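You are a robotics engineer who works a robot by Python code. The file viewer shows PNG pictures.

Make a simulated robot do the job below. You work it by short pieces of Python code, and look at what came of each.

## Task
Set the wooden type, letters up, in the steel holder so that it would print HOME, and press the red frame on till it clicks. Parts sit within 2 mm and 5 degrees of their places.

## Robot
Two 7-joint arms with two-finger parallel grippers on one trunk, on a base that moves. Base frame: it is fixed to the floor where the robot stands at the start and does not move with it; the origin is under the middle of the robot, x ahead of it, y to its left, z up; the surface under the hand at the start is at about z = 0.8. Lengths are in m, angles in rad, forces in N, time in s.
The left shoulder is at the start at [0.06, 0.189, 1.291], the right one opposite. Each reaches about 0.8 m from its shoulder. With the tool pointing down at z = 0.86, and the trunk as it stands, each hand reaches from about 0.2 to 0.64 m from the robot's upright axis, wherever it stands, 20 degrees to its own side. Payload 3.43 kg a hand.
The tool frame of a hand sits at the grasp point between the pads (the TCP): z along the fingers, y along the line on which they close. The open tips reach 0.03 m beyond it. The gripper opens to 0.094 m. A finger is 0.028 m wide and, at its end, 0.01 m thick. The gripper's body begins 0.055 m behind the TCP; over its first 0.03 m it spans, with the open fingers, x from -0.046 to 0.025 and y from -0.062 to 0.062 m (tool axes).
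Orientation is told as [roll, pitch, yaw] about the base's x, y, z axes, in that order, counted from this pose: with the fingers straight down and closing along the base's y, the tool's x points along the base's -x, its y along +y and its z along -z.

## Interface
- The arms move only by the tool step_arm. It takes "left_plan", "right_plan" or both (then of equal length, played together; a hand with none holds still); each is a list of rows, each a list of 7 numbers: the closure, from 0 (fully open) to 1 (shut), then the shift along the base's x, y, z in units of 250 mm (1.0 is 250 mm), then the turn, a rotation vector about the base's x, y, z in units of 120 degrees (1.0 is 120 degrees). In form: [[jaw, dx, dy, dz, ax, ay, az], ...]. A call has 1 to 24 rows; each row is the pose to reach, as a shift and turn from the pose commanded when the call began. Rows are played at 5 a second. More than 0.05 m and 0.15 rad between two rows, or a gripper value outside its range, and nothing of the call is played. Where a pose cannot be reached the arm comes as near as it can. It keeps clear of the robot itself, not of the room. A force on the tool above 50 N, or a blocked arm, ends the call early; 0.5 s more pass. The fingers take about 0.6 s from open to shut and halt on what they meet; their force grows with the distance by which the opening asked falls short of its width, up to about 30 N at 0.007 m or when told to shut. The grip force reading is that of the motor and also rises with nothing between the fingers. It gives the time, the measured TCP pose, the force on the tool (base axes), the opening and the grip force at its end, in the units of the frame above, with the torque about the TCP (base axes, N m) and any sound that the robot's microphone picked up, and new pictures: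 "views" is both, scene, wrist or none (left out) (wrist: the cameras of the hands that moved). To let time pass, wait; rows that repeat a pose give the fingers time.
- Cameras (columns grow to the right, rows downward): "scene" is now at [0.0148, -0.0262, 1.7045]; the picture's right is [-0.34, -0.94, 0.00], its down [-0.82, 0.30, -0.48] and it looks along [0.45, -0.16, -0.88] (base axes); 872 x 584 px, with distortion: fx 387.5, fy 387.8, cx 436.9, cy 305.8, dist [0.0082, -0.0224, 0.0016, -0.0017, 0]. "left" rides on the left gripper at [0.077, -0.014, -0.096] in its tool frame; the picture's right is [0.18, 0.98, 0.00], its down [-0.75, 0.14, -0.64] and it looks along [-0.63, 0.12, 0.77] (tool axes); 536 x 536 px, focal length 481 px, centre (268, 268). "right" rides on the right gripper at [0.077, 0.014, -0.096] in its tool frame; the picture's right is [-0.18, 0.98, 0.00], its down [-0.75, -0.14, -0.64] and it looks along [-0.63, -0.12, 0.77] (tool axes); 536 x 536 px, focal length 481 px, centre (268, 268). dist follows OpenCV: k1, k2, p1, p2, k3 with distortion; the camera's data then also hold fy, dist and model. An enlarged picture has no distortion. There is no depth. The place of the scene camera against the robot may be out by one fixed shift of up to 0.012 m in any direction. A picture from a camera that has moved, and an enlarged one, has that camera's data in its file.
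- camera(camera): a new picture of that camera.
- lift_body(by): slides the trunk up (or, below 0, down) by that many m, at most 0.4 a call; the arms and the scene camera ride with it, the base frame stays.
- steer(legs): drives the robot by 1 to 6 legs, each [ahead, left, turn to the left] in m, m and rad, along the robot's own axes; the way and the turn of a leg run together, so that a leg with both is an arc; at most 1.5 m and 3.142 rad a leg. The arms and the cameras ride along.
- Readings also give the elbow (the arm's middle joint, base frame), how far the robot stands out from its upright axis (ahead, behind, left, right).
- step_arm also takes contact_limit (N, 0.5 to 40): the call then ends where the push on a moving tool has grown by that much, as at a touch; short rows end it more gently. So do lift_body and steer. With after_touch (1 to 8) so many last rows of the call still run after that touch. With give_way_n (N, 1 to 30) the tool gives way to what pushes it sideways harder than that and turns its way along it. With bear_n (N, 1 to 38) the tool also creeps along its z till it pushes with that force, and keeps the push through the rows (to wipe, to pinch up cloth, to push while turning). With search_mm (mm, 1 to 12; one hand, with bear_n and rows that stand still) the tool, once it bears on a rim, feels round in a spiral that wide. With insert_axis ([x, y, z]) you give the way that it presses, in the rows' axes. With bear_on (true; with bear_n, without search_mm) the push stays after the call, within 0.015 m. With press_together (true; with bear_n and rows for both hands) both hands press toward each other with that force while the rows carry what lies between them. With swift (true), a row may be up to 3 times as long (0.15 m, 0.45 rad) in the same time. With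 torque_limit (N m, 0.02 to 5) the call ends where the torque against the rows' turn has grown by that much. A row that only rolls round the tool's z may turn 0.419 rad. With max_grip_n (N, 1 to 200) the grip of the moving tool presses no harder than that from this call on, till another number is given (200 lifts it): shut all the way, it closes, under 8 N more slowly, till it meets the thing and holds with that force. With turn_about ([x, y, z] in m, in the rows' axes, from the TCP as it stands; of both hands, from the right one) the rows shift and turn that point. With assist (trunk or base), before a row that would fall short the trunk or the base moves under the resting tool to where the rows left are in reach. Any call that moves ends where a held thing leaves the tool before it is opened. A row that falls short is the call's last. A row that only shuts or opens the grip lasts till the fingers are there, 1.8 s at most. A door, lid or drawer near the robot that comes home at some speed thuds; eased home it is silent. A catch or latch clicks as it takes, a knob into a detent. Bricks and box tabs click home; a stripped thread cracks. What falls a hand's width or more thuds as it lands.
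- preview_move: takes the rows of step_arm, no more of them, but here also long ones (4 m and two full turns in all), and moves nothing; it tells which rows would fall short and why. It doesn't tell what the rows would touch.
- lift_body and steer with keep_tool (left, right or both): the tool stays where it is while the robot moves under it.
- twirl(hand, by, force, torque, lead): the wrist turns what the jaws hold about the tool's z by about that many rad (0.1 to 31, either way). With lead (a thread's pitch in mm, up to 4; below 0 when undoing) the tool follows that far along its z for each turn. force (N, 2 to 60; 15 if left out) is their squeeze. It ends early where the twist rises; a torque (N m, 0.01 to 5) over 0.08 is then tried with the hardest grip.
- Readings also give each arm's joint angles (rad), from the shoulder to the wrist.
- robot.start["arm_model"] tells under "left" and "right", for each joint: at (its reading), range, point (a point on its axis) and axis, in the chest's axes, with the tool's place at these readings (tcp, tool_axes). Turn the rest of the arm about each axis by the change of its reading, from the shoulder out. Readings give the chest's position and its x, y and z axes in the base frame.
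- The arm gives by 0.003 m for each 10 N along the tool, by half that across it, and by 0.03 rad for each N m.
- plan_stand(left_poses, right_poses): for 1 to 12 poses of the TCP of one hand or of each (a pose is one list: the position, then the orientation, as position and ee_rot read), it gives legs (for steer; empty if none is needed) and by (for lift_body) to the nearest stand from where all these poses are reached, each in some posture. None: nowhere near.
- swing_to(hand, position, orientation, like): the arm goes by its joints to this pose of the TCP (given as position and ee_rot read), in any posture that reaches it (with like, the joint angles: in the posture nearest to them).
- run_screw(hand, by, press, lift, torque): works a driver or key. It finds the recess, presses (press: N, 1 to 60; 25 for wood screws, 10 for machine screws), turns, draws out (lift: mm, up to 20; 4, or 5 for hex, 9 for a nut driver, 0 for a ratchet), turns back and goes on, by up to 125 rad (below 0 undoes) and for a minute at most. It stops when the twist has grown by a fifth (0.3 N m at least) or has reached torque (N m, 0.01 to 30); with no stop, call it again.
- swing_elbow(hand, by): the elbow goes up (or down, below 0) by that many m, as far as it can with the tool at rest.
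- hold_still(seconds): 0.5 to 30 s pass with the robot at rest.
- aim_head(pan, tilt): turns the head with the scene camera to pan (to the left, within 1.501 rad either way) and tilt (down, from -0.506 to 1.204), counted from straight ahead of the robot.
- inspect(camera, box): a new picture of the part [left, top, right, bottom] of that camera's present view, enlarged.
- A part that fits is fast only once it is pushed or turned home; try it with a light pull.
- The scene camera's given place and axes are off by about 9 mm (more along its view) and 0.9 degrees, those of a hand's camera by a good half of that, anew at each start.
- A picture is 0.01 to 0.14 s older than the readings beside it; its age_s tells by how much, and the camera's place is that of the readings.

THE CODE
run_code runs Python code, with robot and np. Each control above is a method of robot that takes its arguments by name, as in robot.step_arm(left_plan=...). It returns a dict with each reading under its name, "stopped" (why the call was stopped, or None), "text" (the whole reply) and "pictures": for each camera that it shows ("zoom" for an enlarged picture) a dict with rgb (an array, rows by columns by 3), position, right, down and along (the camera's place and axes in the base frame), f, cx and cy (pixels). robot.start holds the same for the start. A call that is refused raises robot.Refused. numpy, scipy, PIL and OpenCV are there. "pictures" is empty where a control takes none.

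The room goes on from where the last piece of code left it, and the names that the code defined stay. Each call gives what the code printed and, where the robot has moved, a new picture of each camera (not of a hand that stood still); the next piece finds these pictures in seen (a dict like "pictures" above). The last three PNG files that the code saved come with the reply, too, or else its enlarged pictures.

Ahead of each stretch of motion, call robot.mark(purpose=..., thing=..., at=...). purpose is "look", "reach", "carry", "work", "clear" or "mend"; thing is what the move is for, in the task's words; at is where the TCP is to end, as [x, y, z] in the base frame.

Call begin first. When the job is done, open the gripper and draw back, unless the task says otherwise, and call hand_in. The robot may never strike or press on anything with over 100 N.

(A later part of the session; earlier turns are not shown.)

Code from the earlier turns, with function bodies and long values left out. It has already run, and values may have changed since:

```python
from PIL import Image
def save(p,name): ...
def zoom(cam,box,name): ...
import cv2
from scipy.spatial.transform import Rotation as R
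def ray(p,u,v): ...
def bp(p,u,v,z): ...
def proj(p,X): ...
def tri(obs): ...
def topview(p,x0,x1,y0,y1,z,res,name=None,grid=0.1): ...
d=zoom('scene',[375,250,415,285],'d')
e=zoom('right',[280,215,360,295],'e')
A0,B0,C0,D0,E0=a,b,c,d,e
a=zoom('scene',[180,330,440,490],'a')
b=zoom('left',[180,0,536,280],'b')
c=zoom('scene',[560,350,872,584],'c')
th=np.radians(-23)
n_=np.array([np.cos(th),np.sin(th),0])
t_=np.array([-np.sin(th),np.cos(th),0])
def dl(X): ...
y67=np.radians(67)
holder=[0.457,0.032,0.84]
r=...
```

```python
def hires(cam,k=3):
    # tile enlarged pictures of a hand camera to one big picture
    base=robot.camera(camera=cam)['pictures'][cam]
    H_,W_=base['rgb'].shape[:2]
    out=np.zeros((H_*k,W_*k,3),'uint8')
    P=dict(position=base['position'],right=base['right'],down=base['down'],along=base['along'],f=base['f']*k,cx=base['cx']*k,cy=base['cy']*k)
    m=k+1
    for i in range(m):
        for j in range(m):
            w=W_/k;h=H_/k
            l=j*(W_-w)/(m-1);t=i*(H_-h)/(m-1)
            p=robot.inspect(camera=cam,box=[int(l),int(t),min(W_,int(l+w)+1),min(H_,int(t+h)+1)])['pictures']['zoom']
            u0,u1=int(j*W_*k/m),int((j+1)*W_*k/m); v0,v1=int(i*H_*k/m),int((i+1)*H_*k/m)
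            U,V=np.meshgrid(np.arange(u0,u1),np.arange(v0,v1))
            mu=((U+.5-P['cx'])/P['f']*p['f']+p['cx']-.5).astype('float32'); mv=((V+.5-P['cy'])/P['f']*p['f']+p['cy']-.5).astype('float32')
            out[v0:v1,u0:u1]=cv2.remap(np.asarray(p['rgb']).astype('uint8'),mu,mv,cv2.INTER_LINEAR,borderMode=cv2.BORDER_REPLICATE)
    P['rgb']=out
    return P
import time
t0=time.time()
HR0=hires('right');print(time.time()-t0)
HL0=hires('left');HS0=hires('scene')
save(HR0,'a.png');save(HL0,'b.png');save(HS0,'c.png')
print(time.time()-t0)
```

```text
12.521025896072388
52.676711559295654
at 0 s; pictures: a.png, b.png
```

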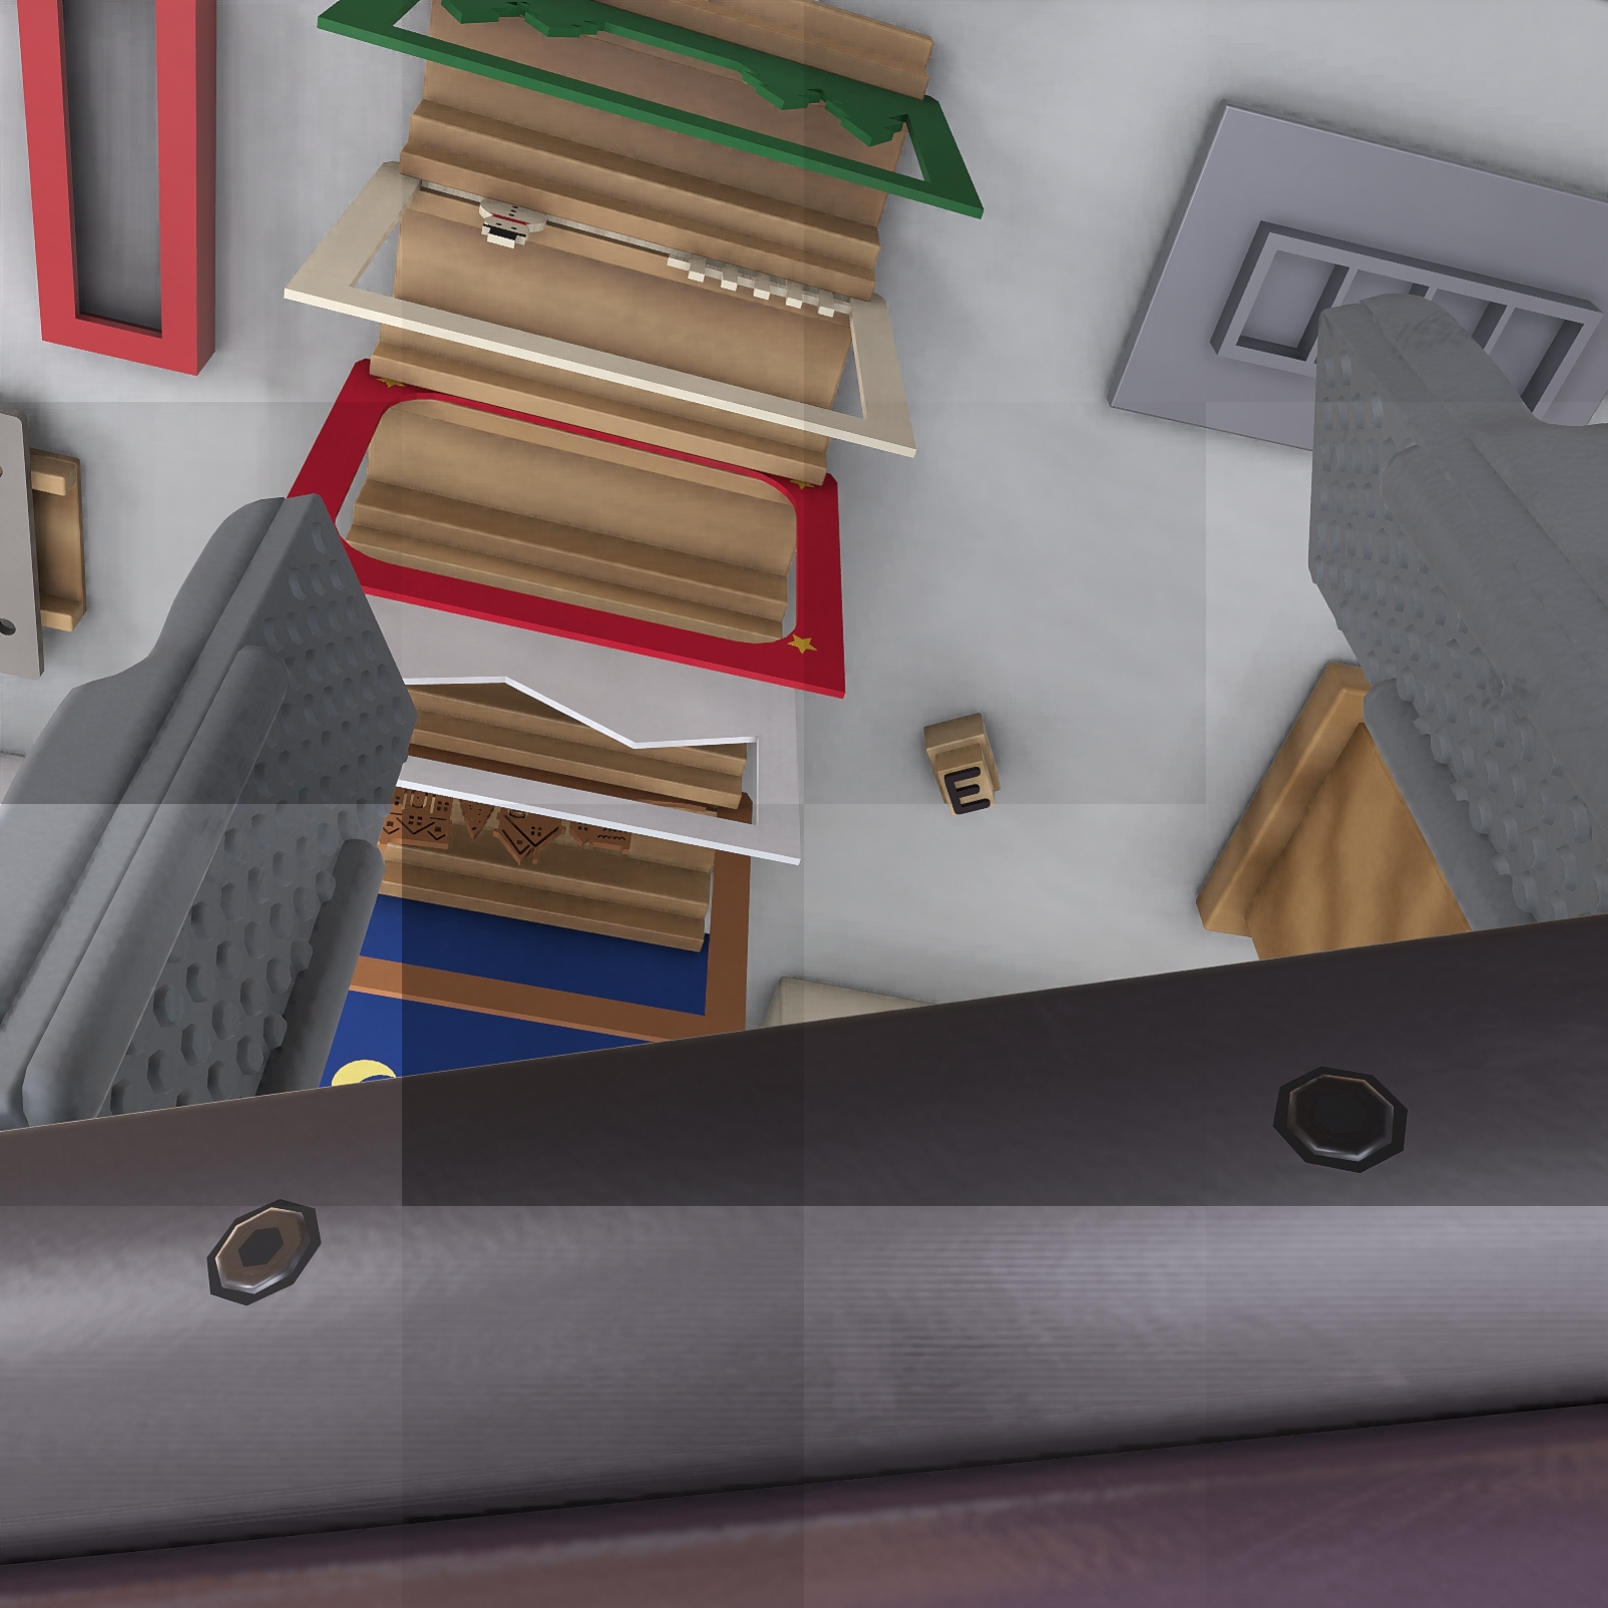

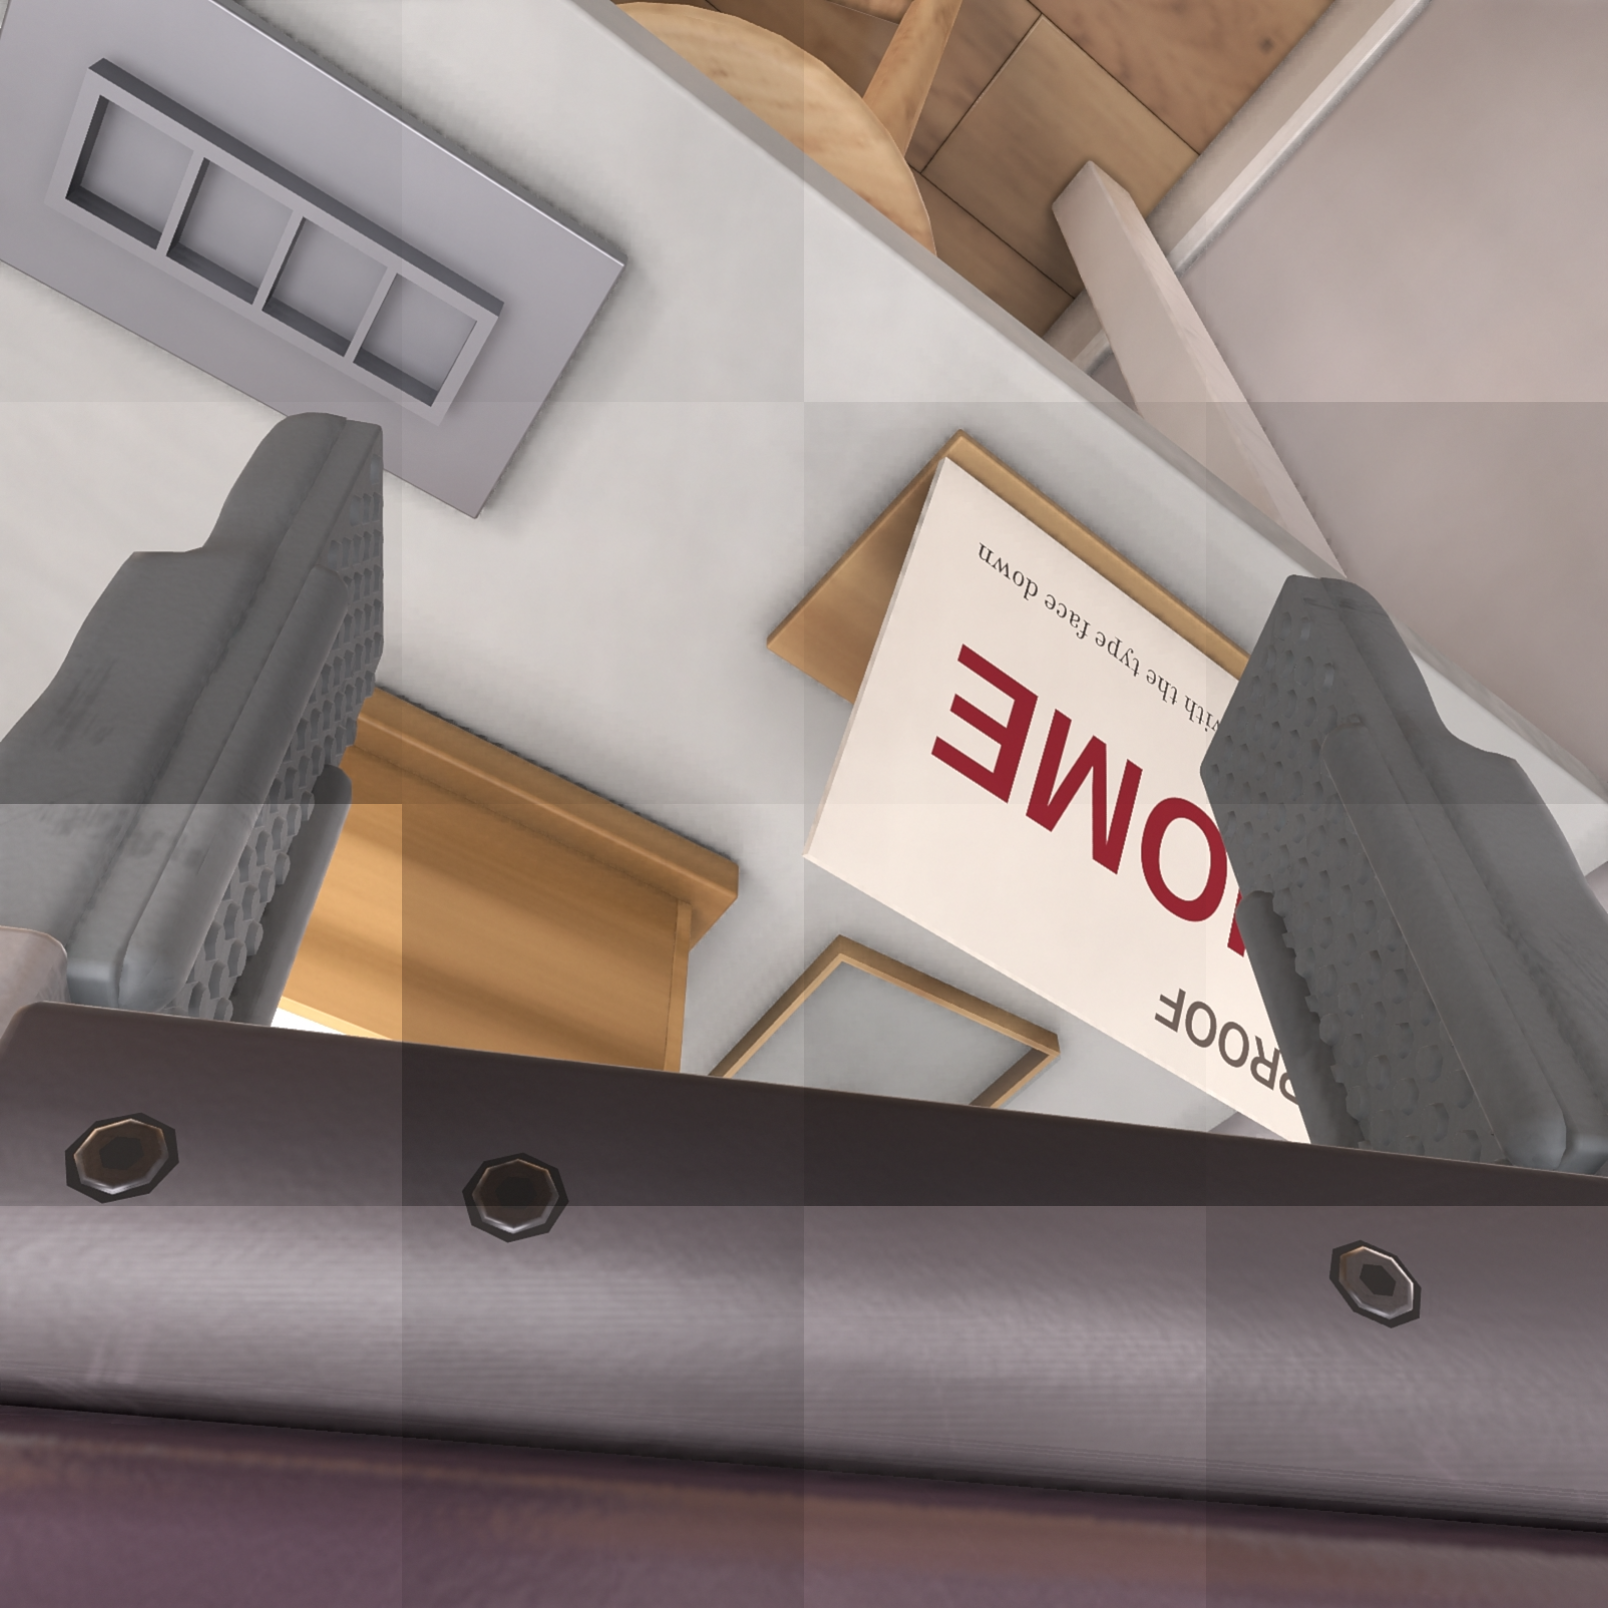

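```python
RT0=np.diag([-1.,1,-1])
def toolR(rpy): return R.from_euler('xyz',rpy).as_matrix()@RT0
def pose(r,h): return np.array(r[h+'_position']),toolR(r[h+'_ee_rot'])
def to_tool(p,P):
    t,Rm=P; q=dict(p); q['position']=Rm.T@(np.array(p['position'])-t)
    for k in('right','down','along'): q[k]=Rm.T@np.array(p[k])
    return q
def bpy(p,u,v,y):
    o,d=ray(p,u,v); return o+d*(y-o[1])/d[1]
qR=to_tool(HR0,pose(robot.start,'right'));qL=to_tool(HL0,pose(robot.start,'left'))
print(qR['position'],qL['position'])
for u,v,y in [(317,493,-1),(416,716,-1),(1320,312,1),(1310,570,1),(250,648,-1),(360,840,-1),(1415,447,1),(1385,680,1)]: print('R',bpy(qR,u,v,y*0.047))
for u,v,y in [(383,426,-1),(383,645,-1),(1288,577,1),(1200,770,1),(325,567,-1),(335,768,-1),(1355,727,1),(1255,893,1)]: print('L',bpy(qL,u,v,y*0.047))
Image.fromarray(HS0['rgb'][350:1250,450:1750]).save('a.png')
print(HS0['f'],HS0['cx'],HS0['cy'])
```

```text
[ 0.0767  0.0139 -0.0981] [ 0.0754 -0.0116 -0.0953]
R [ 0.0171 -0.047   0.0335]
R [-0.0112 -0.047   0.0333]
R [0.0247 0.047  0.0174]
R [0.0004 0.047  0.017 ]
R [ 0.0155 -0.047   0.008 ]
R [-0.009  -0.047   0.0097]
R [ 0.0246  0.047  -0.0064]
R [ 0.0034  0.047  -0.0046]
L [-0.0089 -0.047   0.066 ]
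L [-0.0407 -0.047   0.0659]
L [0.0132 0.047  0.0241]
L [-0.0105  0.047   0.0237]
L [-0.0119 -0.047   0.0384]
L [-0.0412 -0.047   0.0402]
L [0.0125 0.047  0.0012]
L [-0.0084  0.047   0.0028]
1162.5 1310.6999999999998 917.4000000000001
at 0 s; pictures: a.png
```

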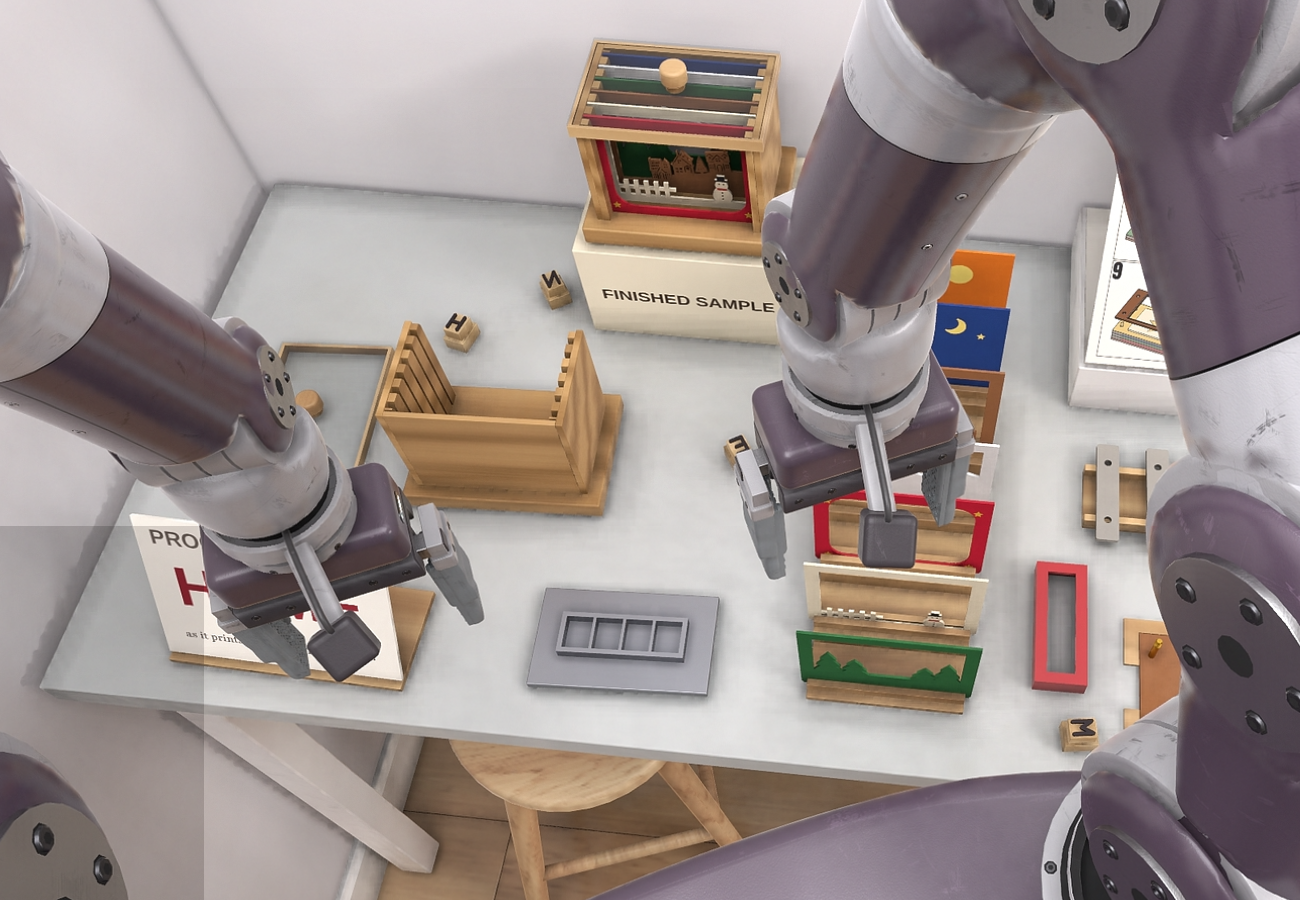

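```python
from scipy.optimize import least_squares
FA=a
CAL={'scene':np.zeros(6),'left':np.zeros(6),'right':np.zeros(6)}
def corr(p,c):
    if isinstance(c,str): c=CAL[c]
    M=np.stack([p['right'],p['down'],p['along']],1); u,s,vt=np.linalg.svd(M); M=u@vt
    M2=M@R.from_rotvec(c[3:]).as_matrix()
    q=dict(p); q['position']=np.array(p['position'])+M@c[:3]; q['right'],q['down'],q['along']=M2.T
    return q
# nominal mounts
def nomq(q,pos):
    q=dict(q); q['position']=np.array(pos); return q
print([qR[k] for k in('right','down','along')],[qL[k] for k in('right','down','along')])
fl=np.array([1,-1,1.])
MR=np.stack([(qR['right']-qL['right']*fl)/2,(qR['down']+qL['down']*fl)/2,(qR['along']+qL['along']*fl)/2],1);u_,s_,v_=np.linalg.svd(MR);MR=u_@v_
ML=np.stack([-MR[:,0]*fl,MR[:,1]*fl,MR[:,2]*fl],1)
MOUNT={'right':(np.array([0.077,0.0143,-0.096]),MR),'left':(np.array([0.077,-0.0143,-0.096]),ML)}
print(MR)
def tq(p,h):
    q=dict(p); q['position']=MOUNT[h][0]; q['right'],q['down'],q['along']=MOUNT[h][1].T; return q
def cam_pose(p,h):
    M=np.stack([p['right'],p['down'],p['along']],1); u,s,vt=np.linalg.svd(M); M=u@vt
    Rm=M@MOUNT[h][1].T; return np.array(p['position'])-Rm@MOUNT[h][0],Rm
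S=lambda u,v:('scene',HS0,u+450,v+350); L=lambda u,v:('left',HL0,u,v); Rr=lambda u,v:('right',HR0,u,v)
sa=lambda u,v:('scene',A0,u,v); lb=lambda u,v:('left',B0,u,v); rc=lambda u,v:('right',C0,u,v)
PTS={'p_nl':[sa(99,433),L(623,264)],'p_fl':[sa(163,123),L(474,517)],'p_nr':[sa(683,465),Rr(1226,106)],'p_fr':[sa(721,153),Rr(1110,405)],
'r_nl':[sa(192,327),lb(405,257),rc(532,281)],'r_nr':[sa(604,350),lb(72,55),rc(200,201)],'r_fr':[sa(621,221),lb(36,163),rc(148,321)],
'i_fl':[sa(230,213),lb(351,330)],'i_fr':[sa(603,233),lb(54,160),rc(170,303)],'i_nr':[sa(591,335),lb(81,77),rc(208,217)],
'g_l':[S(797,632),Rr(983,216)],'g_r':[S(982,648),Rr(318,27)],'c_l':[S(804,563),Rr(914,456)],'c_r':[S(988,580),Rr(285,297)],
'f_fl':[S(1037,562),Rr(197,375)],'f_fr':[S(1087,565),Rr(43,340)],'pr_n':[S(404,688),L(961,434)],'pr_f':[S(434,592),L(768,644)],
'leg':[('scene',FA,381,285),L(1089,162)],'j1':[('scene',FA,446,334),L(1041,14)],'j2':[('scene',FA,468,228),L(923,172)],'j3':[('scene',FA,318,323),L(1199,154)],
'e1':[('scene',D0,396,240),('right',E0,347,357)],'e2':[('scene',D0,470,212),('right',E0,249,380)],'b_fr':[S(622,395),Rr(1205,930)]}
FING=[('right',HR0,317,493,1,-1,.094),('right',HR0,416,716,-1,-1,.094),('right',HR0,1320,312,1,1,.094),('right',HR0,1310,570,-1,1,.094),
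('left',HL0,383,426,1,-1,.094),('left',HL0,383,645,-1,-1,.094),('left',HL0,1288,577,1,1,.094),('left',HL0,1200,770,-1,1,.094)]
names=list(PTS)
def res(x):
    cal={'scene':x[:6],'left':x[6:12],'right':x[12:18]}; w,zt=x[18:20]; X=dict(zip(names,x[20:].reshape(-1,3))); r=[]
    cache={}
    for n in names:
        for cam,p,u,v in PTS[n]:
            if id(p) not in cache: cache[id(p)]=corr(p,cal[cam])
            r+=list((proj(cache[id(p)],X[n])-[u,v])/2.)
    for cam,p,u,v,sx,sy,g in FING:
        r+=list((proj(corr(tq(p,cam),cal[cam]),[sx*w,sy*g/2,zt])-[u,v])/5.)
    r+=list(x[:3]/.009)+list(x[3:6]/.012)+list(x[6:9]/.004)+list(x[9:12]/.008)+list(x[12:15]/.004)+list(x[15:18]/.008)
    r+=[(zt-.03)/.002,(w-.013)/.002]
    for n in('leg','j1','j2','j3'): r.append(X[n][2]/.002)
    for grp in(['p_nl','p_fl','p_nr','p_fr'],['r_nl','r_nr','r_fr','i_fl','i_fr','i_nr'],['g_l','g_r','c_l','c_r'],['f_fl','f_fr'],['pr_n','pr_f'],['e1','e2']):
        for n in grp[1:]: r.append((X[n][2]-X[grp[0]][2])/.0005)
    r+=[(X['pr_n'][2]-X['p_nl'][2])/.003,(X['f_fl'][2]-X['p_nl'][2]-.012)/.005,(X['e1'][2]-X['p_nl'][2]-.02)/.005,(X['r_nl'][2]-X['p_nl'][2]-.008)/.002]
    return np.array(r)
x0=np.r_[np.zeros(18),.013,.03,np.concatenate([tri([o[1:] for o in PTS[n]])[0] for n in names])]
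s=least_squares(res,x0,loss='soft_l1',x_scale=.01)
print(s.cost,s.x[:18].reshape(3,6),s.x[18:20]);print(np.round(res(s.x),1))
CAL={'scene':s.x[:6],'left':s.x[6:12],'right':s.x[12:18]}
XP=dict(zip(names,s.x[20:].reshape(-1,3)))
for n in names: print(n,XP[n])
```

```text
[array([-0.1841,  0.9829, -0.0013]), array([-0.7516, -0.1415, -0.6443]), array([-0.6334, -0.1176,  0.7647])] [array([0.184 , 0.9829, 0.0001]), array([-0.7529,  0.141 , -0.6428]), array([-0.6319,  0.1182,  0.766 ])]
[[-0.184  -0.7522 -0.6327]
 [ 0.9829 -0.1413 -0.1179]
 [-0.0006 -0.6436  0.7654]]
17.30913805750899 [[-0.0158  0.0148 -0.0075 -0.011   0.0134  0.0001]
 [-0.0028 -0.0009 -0.008   0.0001  0.0009  0.0021]
 [-0.0034  0.0048  0.0056 -0.0027  0.0088  0.0049]] [0.0133 0.0305]
[ 0.1 -0.2  0.2 -0.1  0.1  0.1  0.   0.2 -0.1 -0.3 -0.1 -0.3  0.2  0.1  0.2  0.1  0.2 -0.1 -0.1 -0.   0.4  0.  -0.1 -0.2 -0.2  0.1  0.  -0.3  0.3
  0.4  0.   0.3  0.2  0.1 -0.1  0.2 -0.2  0.2 -0.2  1.5  0.4 -0.2 -0.9  3.7 -0.4 -0.2  0.2 -0.6 -0.4  0.2  0.  -1.   0.  -0.2 -0.4 -0.4 -0.1 -0.1
 -0.9  0.2 -0.2  0.   0.9  0.5  0.2  0.1 -0.3 -0.4 -0.1 -0.1 -0.3  0.1 -0.1  0.  -1.6  0.6 -0.4  0.  -0.3  0.4 -0.2  0.1 -0.4 -0.4 -0.1 -0.3 -0.2
  0.2 -0.2  0.   1.1  0.5  0.3  0.4  0.1 -0.5  0.2 -0.2  0.3 -0.   0.2  0.   0.2 -0.4  0.2 -0.3 -0.1  0.1 -0.   0.   0.   0.1 -0.1 -0.6  0.2  0.4
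 -0.2 -0.  -0.1 -0.3 -0.   0.6  0.3 -0.1 -0.1 -0.  -1.8  1.6 -0.8 -0.9  1.1  0.  -0.7 -0.2 -2.   0.   0.1  0.3 -0.8  1.2  1.4 -0.3  1.1  0.6  0.2
  0.2 -0.   0.   0.1 -0.   0.  -0.  -0.  -0.1  0.  -0.   0.3  0.1 -0.   0.   0.  -0.  -0.   0.  -0.1 -0.4 -0.4  0.6]
p_nl [0.4441 0.1157 0.8045]
p_fl [0.5259 0.0801 0.8045]
p_nr [ 0.3846 -0.0221  0.8045]
p_fr [ 0.4665 -0.0574  0.8045]
r_nl [0.4602 0.0856 0.8137]
r_nr [ 0.418  -0.012   0.8137]
r_fr [ 0.4514 -0.0265  0.8137]
i_fl [0.4887 0.0689 0.8137]
i_fr [ 0.4491 -0.0207  0.8139]
i_nr [ 0.4232 -0.0099  0.8138]
g_l [ 0.364  -0.0981  0.9138]
g_r [ 0.3038 -0.2223  0.9138]
c_l [ 0.4163 -0.1201  0.9138]
c_r [ 0.3528 -0.2504  0.9139]
f_fl [ 0.4004 -0.327   0.8147]
f_fr [ 0.3821 -0.3665  0.8146]
pr_n [0.4747 0.2143 0.8041]
pr_f [0.5545 0.1725 0.8041]
leg [ 0.5944  0.4194 -0.0001]
j1 [0.5021 0.3532 0.    ]
j2 [0.626  0.2946 0.0001]
j3 [ 0.5733  0.5023 -0.0001]
e1 [ 0.6076 -0.1093  0.8223]
e2 [ 0.6093 -0.1258  0.8223]
b_fr [ 0.6906 -0.0333  0.8208]
at 0 s; pictures: none, as the robot has not moved
```

```python
zM=zoom('scene',[490,345,530,378],'a')
zH=zoom('scene',[285,213,325,243],'b')
zF=zoom('scene',[470,297,540,353],'c')
cS=corr(HS0,'scene')
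def sb(u,v,z): return bp(cS,u+450,v+350,z)
print('edge',[dl(sb(u,v,.799)) for u,v in[(42,688),(500,734),(960,775)]])
print('box base',[dl(sb(u,v,.82)) for u,v in[(604,507),(622,395),(408,495)]])
for z in(.9,.92,.94): print('box top',[dl(sb(u,v,z)) for u,v in[(379,413),(562,422),(410,321),(580,331)]])
print('box wall bottom',[dl(sb(u,v,.82)) for u,v in[(417,483),(588,492),(606,398),(454,390)]])
print('sample',[dl(sb(u,v,.799)) for u,v in[(595,327),(778,344)]])
cA=corr(FA,'scene')
for z in (0,0.05,0.1,0.15):
    print(z,dl(bp(cA,503,338,z)),dl(bp(cA,712,248,z)),dl(bp(cA,505,285,z)),dl(bp(cA,697,243,z)))
print([dl(bp(cA,u,v,.45)) for u,v in [(402,137),(450,195),(525,217),(600,195),(640,162),(482,210),(650,168)]])
```

```text
edge [array([0.3408, 0.6806, 0.799 ]), array([0.3205, 0.2953, 0.799 ]), array([ 0.305 , -0.0806,  0.799 ])]
box base [array([0.5275, 0.2376, 0.82  ]), array([0.6496, 0.2393, 0.82  ]), array([0.5304, 0.4126, 0.82  ])]
box top [array([0.5615, 0.4176, 0.9   ]), array([0.5609, 0.2633, 0.9   ]), array([0.6606, 0.4144, 0.9   ]), array([0.658 , 0.2639, 0.9   ])]
box top [array([0.5477, 0.4072, 0.92  ]), array([0.5471, 0.2567, 0.92  ]), array([0.6443, 0.404 , 0.92  ]), array([0.6418, 0.2573, 0.92  ])]
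box top [array([0.5339, 0.3967, 0.94  ]), array([0.5333, 0.2501, 0.94  ]), array([0.628 , 0.3936, 0.94  ]), array([0.6256, 0.2506, 0.94  ])]
box wall bottom [array([0.5432, 0.4075, 0.82  ]), array([0.5422, 0.2542, 0.82  ]), array([0.6453, 0.2536, 0.82  ]), array([0.6465, 0.3963, 0.82  ])]
sample [array([0.7457, 0.2835, 0.799 ]), array([0.7348, 0.1013, 0.799 ])]
0 [0.3235 0.4476 0.    ] [0.452  0.1937 0.    ] [0.3902 0.4569 0.    ] [0.4576 0.2141 0.    ]
0.05 [0.3142 0.4344 0.05  ] [0.4389 0.1879 0.05  ] [0.379  0.4434 0.05  ] [0.4444 0.2078 0.05  ]
0.1 [0.3049 0.4211 0.1   ] [0.4258 0.1821 0.1   ] [0.3677 0.4299 0.1   ] [0.4311 0.2014 0.1   ]
0.15 [0.2956 0.4079 0.15  ] [0.4128 0.1763 0.15  ] [0.3564 0.4163 0.15  ] [0.4179 0.195  0.15  ]
[array([0.4309, 0.4647, 0.45  ]), array([0.3738, 0.4049, 0.45  ]), array([0.3556, 0.3274, 0.45  ]), array([0.3813, 0.2574, 0.45  ]), array([0.4171, 0.2223, 0.45  ]), array([0.3604, 0.3706, 0.45  ]), array([0.4114, 0.2115, 0.45  ])]
at 0 s; pictures: a.png, b.png, c.png
```

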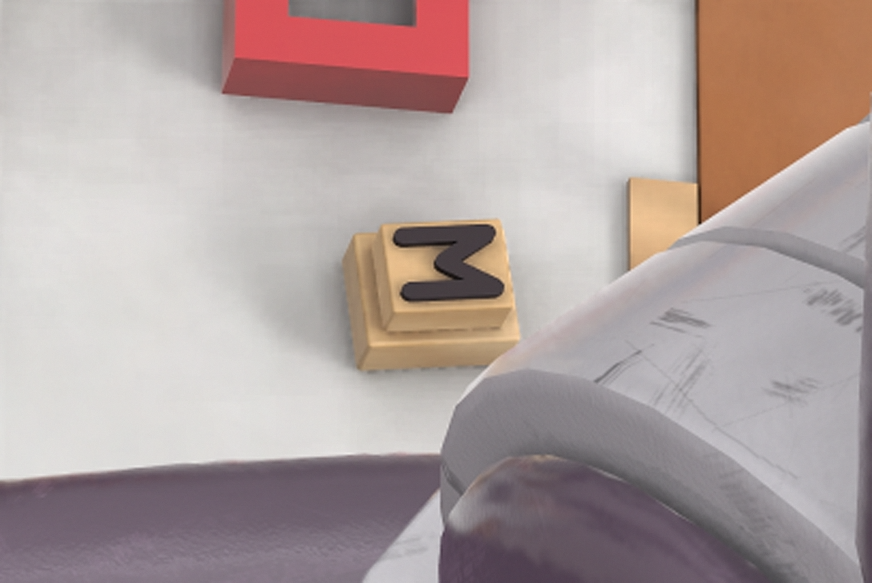

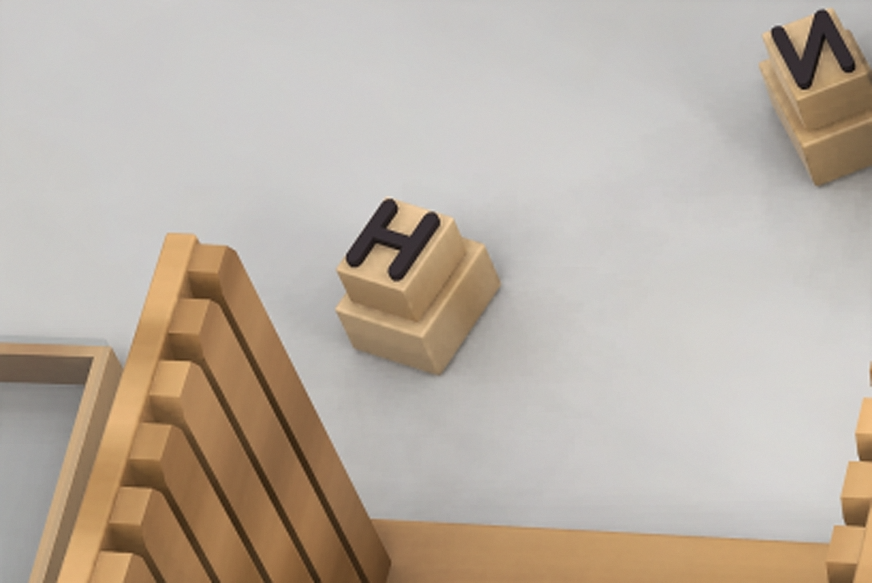

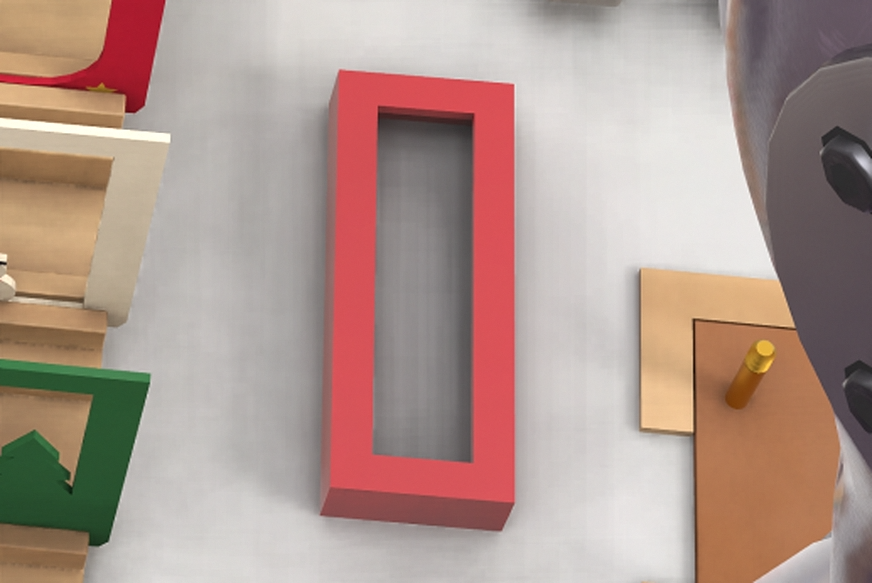

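```python
def Rz(a): return R.from_euler('z',a).as_matrix()
def tpt(D,lev,sx,sy):
    a,b,h1,c,d,h2=D
    return np.array({0:(sx*a/2,sy*b/2,0),1:(sx*a/2,sy*b/2,h1),2:(sx*c/2,sy*d/2,h1),3:(sx*c/2,sy*d/2,h2)}[lev])
OB={'H':(corr(zH,'scene'),[(3,-1,1,337,268),(3,-1,-1,405,290),(3,1,-1,456,221),(1,-1,1,336,306),(1,-1,-1,424,335),(1,1,-1,484,245),(0,-1,1,353,348),(0,-1,-1,439,376),(0,1,-1,500,285),(2,-1,-1,417,321)],[.83,.09,-.8]),
'M':(corr(zM,'scene'),[(3,-1,1,381,224),(3,1,1,500,219),(3,1,-1,513,306),(3,-1,-1,393,311),(1,-1,1,354,235),(1,-1,-1,369,344),(1,1,-1,520,337),(0,-1,-1,359,370),(0,-1,1,343,262)],[.25,-.3,-1.9]),
'E':(corr(E0,'right'),[(3,-1,-1,219,283),(3,-1,1,320,257),(3,1,1,347,357),(3,1,-1,249,380),(1,-1,-1,193,232),(1,-1,1,322,198),(1,1,1,358,322),(1,1,-1,233,353),(0,-1,-1,187,183),(0,-1,1,313,150)],[.6,-.12,0])}
ZT=0.7985
def res(x):
    r=[]
    for i,(n,(p,ob,_)) in enumerate(OB.items()):
        px,py,a=x[6+3*i:9+3*i]
        for lev,sx,sy,u,v in ob: r+=list(proj(p,np.array([px,py,ZT])+Rz(a)@tpt(x[:6],lev,sx,sy))-[u,v])
    return np.array(r)
s=least_squares(res,np.r_[.027,.022,.014,.021,.017,.025,np.concatenate([o[2] for o in OB.values()])],x_scale=.01)
print(s.x[:6],np.abs(s.fun).max())
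for i,n in enumerate(OB): print(n,s.x[6+3*i:8+3*i],np.degrees(s.x[8+3*i]),dl(np.r_[s.x[6+3*i:8+3*i],0]))
cF=corr(zF,'scene')
for z in (0.815,0.818):
    F=[bp(cF,u,v,z) for u,v in[(339,69),(514,84),(514,503),(331,487)]]; Fi=[bp(cF,u,v,z) for u,v in[(378,106),(474,114),(473,462),(373,454)]]
    print(np.mean(F,0),[np.linalg.norm(F[i]-F[i-1]) for i in range(4)],[np.linalg.norm(Fi[i]-Fi[i-1]) for i in range(4)],np.degrees(np.arctan2(*(F[0]-F[3])[1::-1])),F[3],bp(cF,320,514,ZT))
```

```text
[0.0273 0.0215 0.0136 0.0217 0.0167 0.0245] 2.6638091385557345
H [0.8253 0.0941] -41.27377180975313 [0.723  0.4091 0.    ]
M [ 0.2449 -0.2959] -107.10186268208469 [ 0.341  -0.1767  0.    ]
E [ 0.597  -0.1189] 6.872501392751576 [0.596  0.1238 0.    ]
[ 0.3398 -0.3231  0.815 ] [np.float64(0.11345931467189263), np.float64(0.043795889257491206), np.float64(0.11338323759964854), np.float64(0.043384586938171134)] [np.float64(0.09440544695474767), np.float64(0.023918138314811987), np.float64(0.09425073492157099), np.float64(0.02381757792341642)] -25.355166775032107 [ 0.2979 -0.2791  0.815 ] [ 0.2979 -0.2788  0.7985]
[ 0.3387 -0.322   0.818 ] [np.float64(0.11307642535679781), np.float64(0.04364809197799717), np.float64(0.11300060502061963), np.float64(0.04323817767396516)] [np.float64(0.09408685841902228), np.float64(0.02383742216009), np.float64(0.09393266849004296), np.float64(0.023737201128221832)] -25.355166775032096 [ 0.2969 -0.2782  0.818 ] [ 0.2979 -0.2788  0.7985]
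at 0 s; pictures: none, as the robot has not moved
```

```python
CMD={h:dict(p=cam_pose(robot.start['pictures'][h],h)[0].copy(),R=np.eye(3),j=0.0) for h in('left','right')}
print(CMD)
LOG=[]
def jaw(g): return float(np.clip(1-g/0.094,0,1))
def curve(pts,r=0.05,n=400):
    # polyline with rounded corners
    pts=[np.array(p,float) for p in pts]; out=[pts[0]]
    for i in range(1,len(pts)-1):
        a,b,c=pts[i-1],pts[i],pts[i+1]; la,lc=np.linalg.norm(a-b),np.linalg.norm(c-b)
        ra=min(r,la*(0.8 if i==1 else .5)); rc=min(r,lc*(0.8 if i==len(pts)-2 else .5))
        p0=b+(a-b)/la*ra;p2=b+(c-b)/lc*rc
        for t in np.linspace(0,1,30): out.append((1-t)**2*p0+2*t*(1-t)*b+t*t*p2)
    out.append(pts[-1]); out=np.array(out)
    s=np.r_[0,np.cumsum(np.linalg.norm(np.diff(out,axis=0),axis=1)+1e-12)]
    return (lambda u:np.array([np.interp(u*s[-1],s,out[:,k]) for k in range(3)])),s[-1]
def ease(t,a=0.3):
    v=1/(1-a)
    return v*t*t/(2*a) if t<a else (1-v*(1-t)**2/(2*a) if t>1-a else v*(t-a/2))
def plan(h,to,yaw=None,j=None,via=(),n=None,step=0.04,r=0.06,rot=(0,1),jw=(0,0.8),Rt=None):
    c=CMD[h]; f,Ln=curve([c['p'],*via,to],r)
    if Rt is None: Rt=c['R'] if yaw is None else Rz(np.radians(yaw))
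    rv=R.from_matrix(Rt@c['R'].T).as_rotvec()
    j=c['j'] if j is None else j
    if n is None: n=int(max(2,np.ceil(Ln/step/0.7),np.ceil(np.linalg.norm(rv)/(rot[1]-rot[0])/0.14/0.7)))
    rows=[]
    for i in range(1,n+1):
        u=ease(i/n); w=np.clip((u-rot[0])/(rot[1]-rot[0]),0,1); k=np.clip((u-jw[0])/(jw[1]-jw[0]),0,1)
        rows.append([float(c['j']+(j-c['j'])*k),*map(float,(f(u)-c['p'])/0.25),*map(float,rv*w/np.radians(120))])
    return rows
def still(h,j=None,n=1): return [[CMD[h]['j'] if j is None else j,0,0,0,0,0,0] for _ in range(n)]
def brief(r,hs):
    print('t',r['time'],'stopped:',r['stopped'],{k:v for k,v in r.items() if 'sound' in k or 'heard' in k})
    for h in hs:
        print(h,'cmd',CMD[h]['p'],'pos',r[h+'_position'],'rot',np.round(np.degrees(r[h+'_ee_rot']),2),'F',r[h+'_contact_force'],'T',r[h+'_torque'],'gap',r[h+'_finger_gap'],'grip',r[h+'_grip_force'])
        if h in r['pictures']:
            P=cam_pose(r['pictures'][h],h); print('   by camera',P[0],np.degrees(R.from_matrix(P[1]@RT0.T).as_euler('xyz')))
def go(left=None,right=None,**kw):
    a={}
    if left is not None:a['left_plan']=left
    if right is not None:a['right_plan']=right
    kw.setdefault('views','wrist')
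    r=robot.step_arm(**a,**kw); hs=[]
    for h,rows in(('left',left),('right',right)):
        if rows is None: continue
        hs.append(h); c=CMD[h]; c['j']=rows[-1][0]
        c['p']=c['p']+np.array(rows[-1][1:4])*.25; c['R']=R.from_rotvec(np.array(rows[-1][4:])*np.radians(120)).as_matrix()@c['R']
        if r['stopped'] or 'bear_n' in kw or 'give_way_n' in kw:
            print('planned end',c['p']); c['p']=cam_pose(r['pictures'][h],h)[0] if h in r['pictures'] else np.array(r[h+'_position'])
    LOG.append((r,{h:{k:np.copy(v) for k,v in CMD[h].items()} for h in CMD})); brief(r,hs); return r
pr=plan('right',[0.245,-0.296,0.885],-17.1,jaw(0.048),via=[[0.247,-0.292,1.0]],n=12,r=0.09)
pl=plan('left',[0.30,0.37,1.083],40,jaw(0.048),n=12)
print(robot.preview_move(left_plan=pl,right_plan=pr)['text'])
```

```text
{'left': {'p': array([0.3864, 0.155 , 1.0831]), 'R': array([[1., 0., 0.],
       [0., 1., 0.],
       [0., 0., 1.]]), 'j': 0.0}, 'right': {'p': array([ 0.3262, -0.1295,  1.1337]), 'R': array([[1., 0., 0.],
       [0., 1., 0.],
       [0., 0., 1.]]), 'j': 0.0}}
every row is in reach
at 0 s; pictures: scene
```

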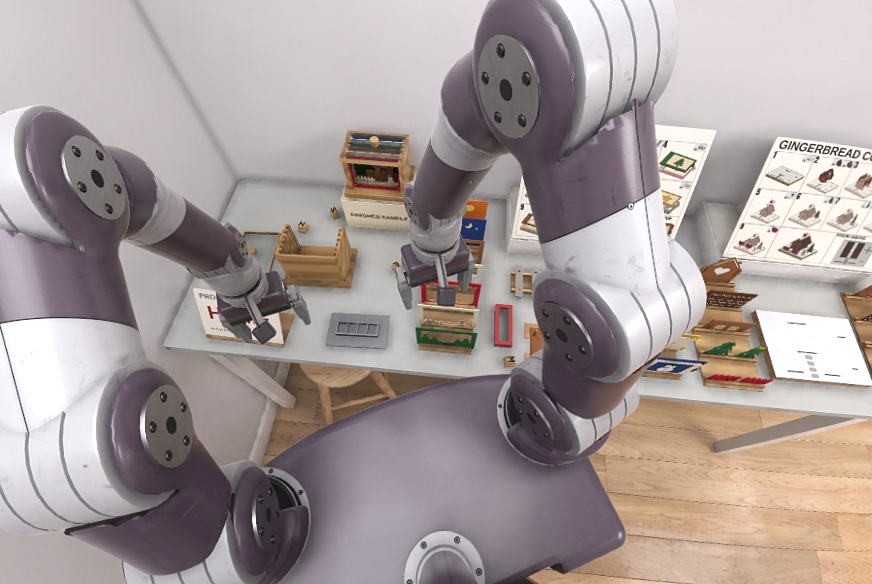

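```python
robot.mark(purpose='reach',thing='wooden type M',at=[0.245,-0.296,0.844])
r=go(left=pl,right=pr,views='both'); print(r['text'])
```

```text
t 3.4 stopped: None {}
left cmd [0.3   0.37  1.083] pos [0.2975, 0.369, 1.0832] rot [-0.06  0.11 39.94] F [0.1, -0.8, -0.6] T [-0.02, 0.01, 0.01] gap 0.0481 grip 0.1
   by camera [0.2986 0.3691 1.0831] [ 0.0282  0.196  39.9654]
right cmd [ 0.245 -0.296  0.885] pos [0.2435, -0.2943, 0.8841] rot [  0.06  -0.11 -17.25] F [0.8, -0.3, -0.8] T [0.01, -0.02, 0.0] gap 0.0485 grip 0.2
   by camera [ 0.243  -0.2949  0.8854] [  0.1137   0.037  -17.2418]
time: 3.4
left_position: [0.2975, 0.369, 1.0832]
left_ee_rot: [-0.001, 0.002, 0.697]
left_contact_force: [0.1, -0.8, -0.6]
left_torque: [-0.02, 0.01, 0.01]
left_finger_gap: 0.0481
left_grip_force: 0.1
left_joint angles: [0.653, 0.309, 0.428, 2.091, 0.002, 0.314, 0.044]
left_elbow: [0.2034, 0.2986, 1.5359]
right_position: [0.2435, -0.2943, 0.8841]
right_ee_rot: [0.001, -0.002, -0.301]
right_contact_force: [0.8, -0.3, -0.8]
right_torque: [0.01, -0.02, 0.0]
right_finger_gap: 0.0485
right_grip_force: 0.2
right_joint angles: [0.532, 0.822, 0.794, 1.885, -0.005, -0.363, -0.225]
right_elbow: [0.2956, -0.324, 1.3557]
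left joints allow a turn about the tool's z of: [2.967, -2.967]
right joints allow a turn about the tool's z of: [3.142, -2.618]
trunk travel left (down, up): [-0.863, 0.127]
robot x, y, heading: [0.0029, -0.0007, -0.002]
stands out: [0.371, 0.246, 0.422, 0.395]
chest position: [0.0021, 0.0004, 1.2891]
chest axes: [[1.0, 0.0, -0.0012], [0.0, 1.0, 0.0], [0.0012, 0.0, 1.0]]
head pan, tilt: [-0.347, 1.068]
at 3 s; pictures: scene, right, left
```

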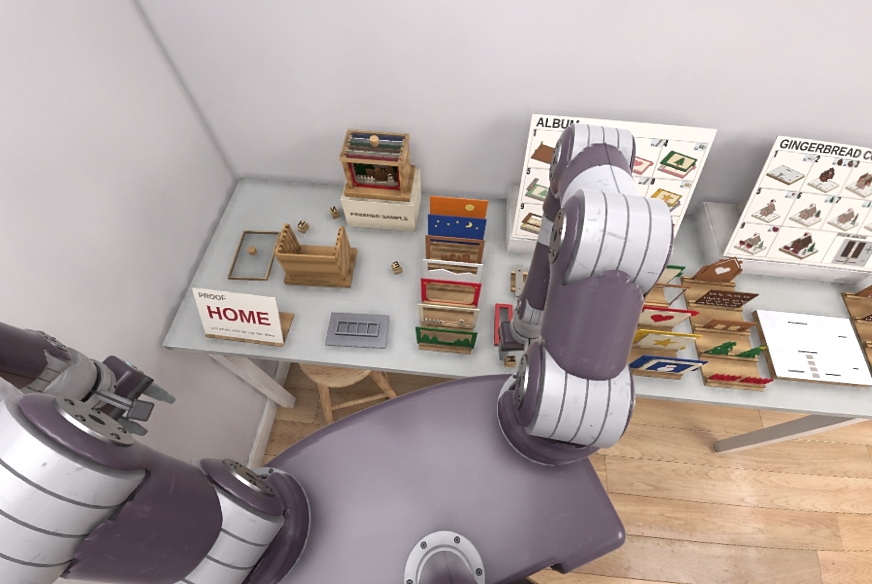

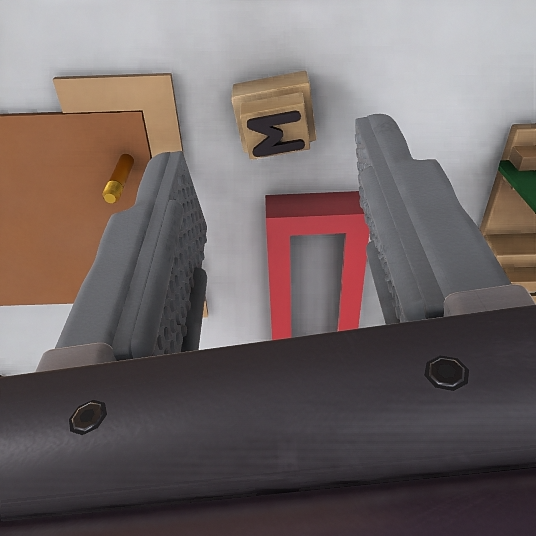

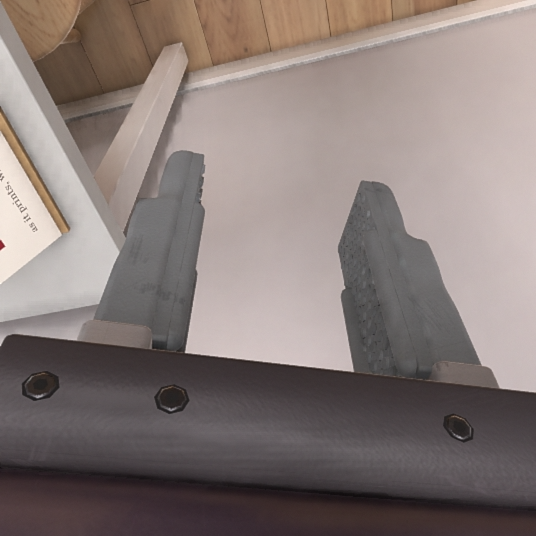

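```python
zoom('scene',[160,170,400,360],'a')
zoom('scene',[370,180,560,370],'b')
zoom('scene',[610,230,872,420],'c')
```

```text
at 3 s; pictures: a.png, b.png, c.png
```

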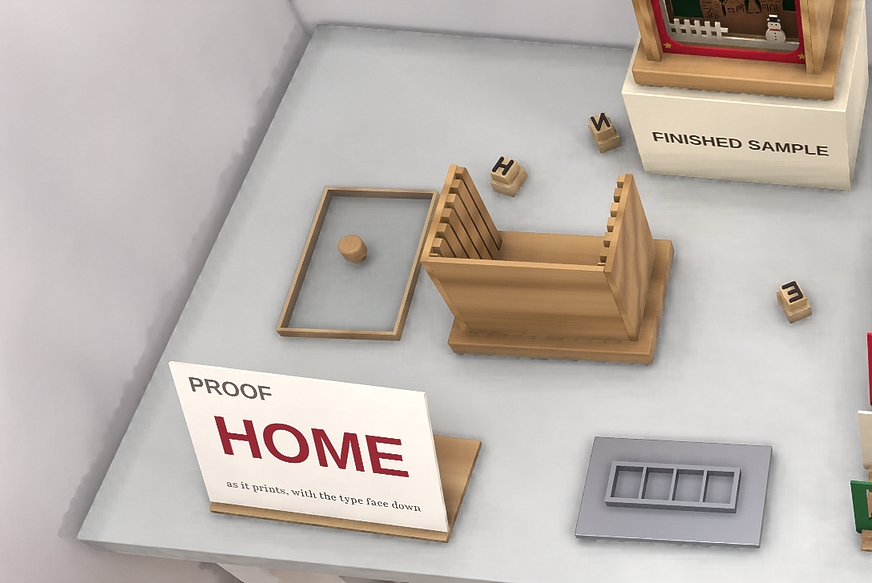

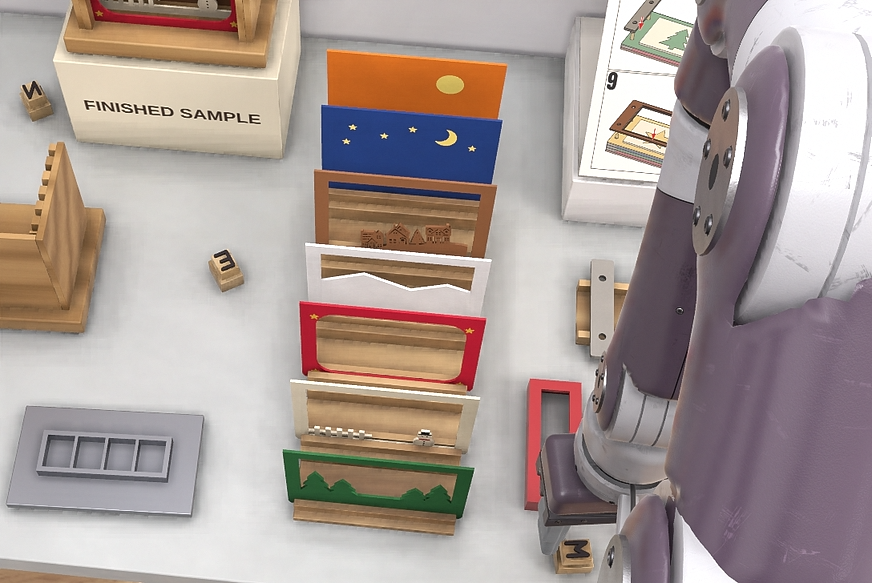

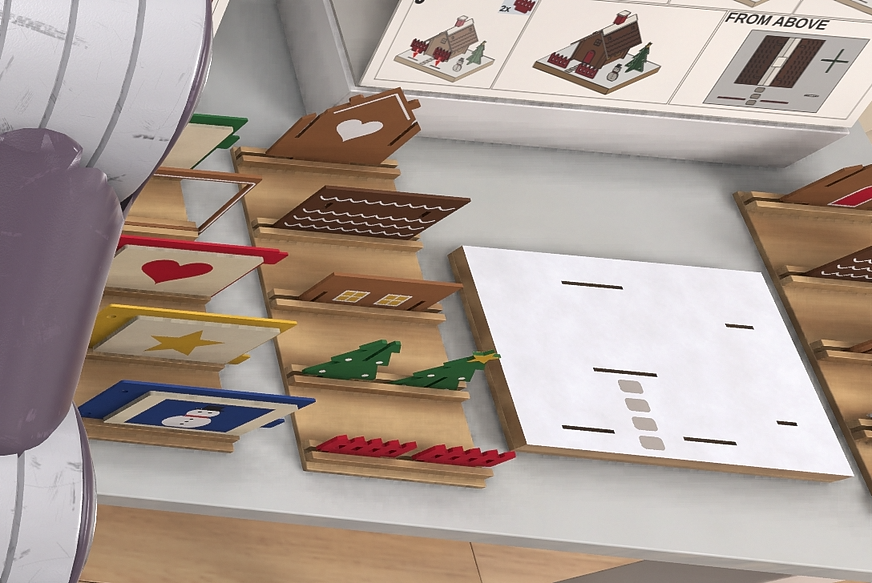

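```python
M1=zoom('right',[215,55,335,175],'a')
M1w=zoom('right',[140,60,408,328],'b')
L1w=zoom('left',[150,110,418,378],'c')
```

```text
at 3 s; pictures: a.png, b.png, c.png
```

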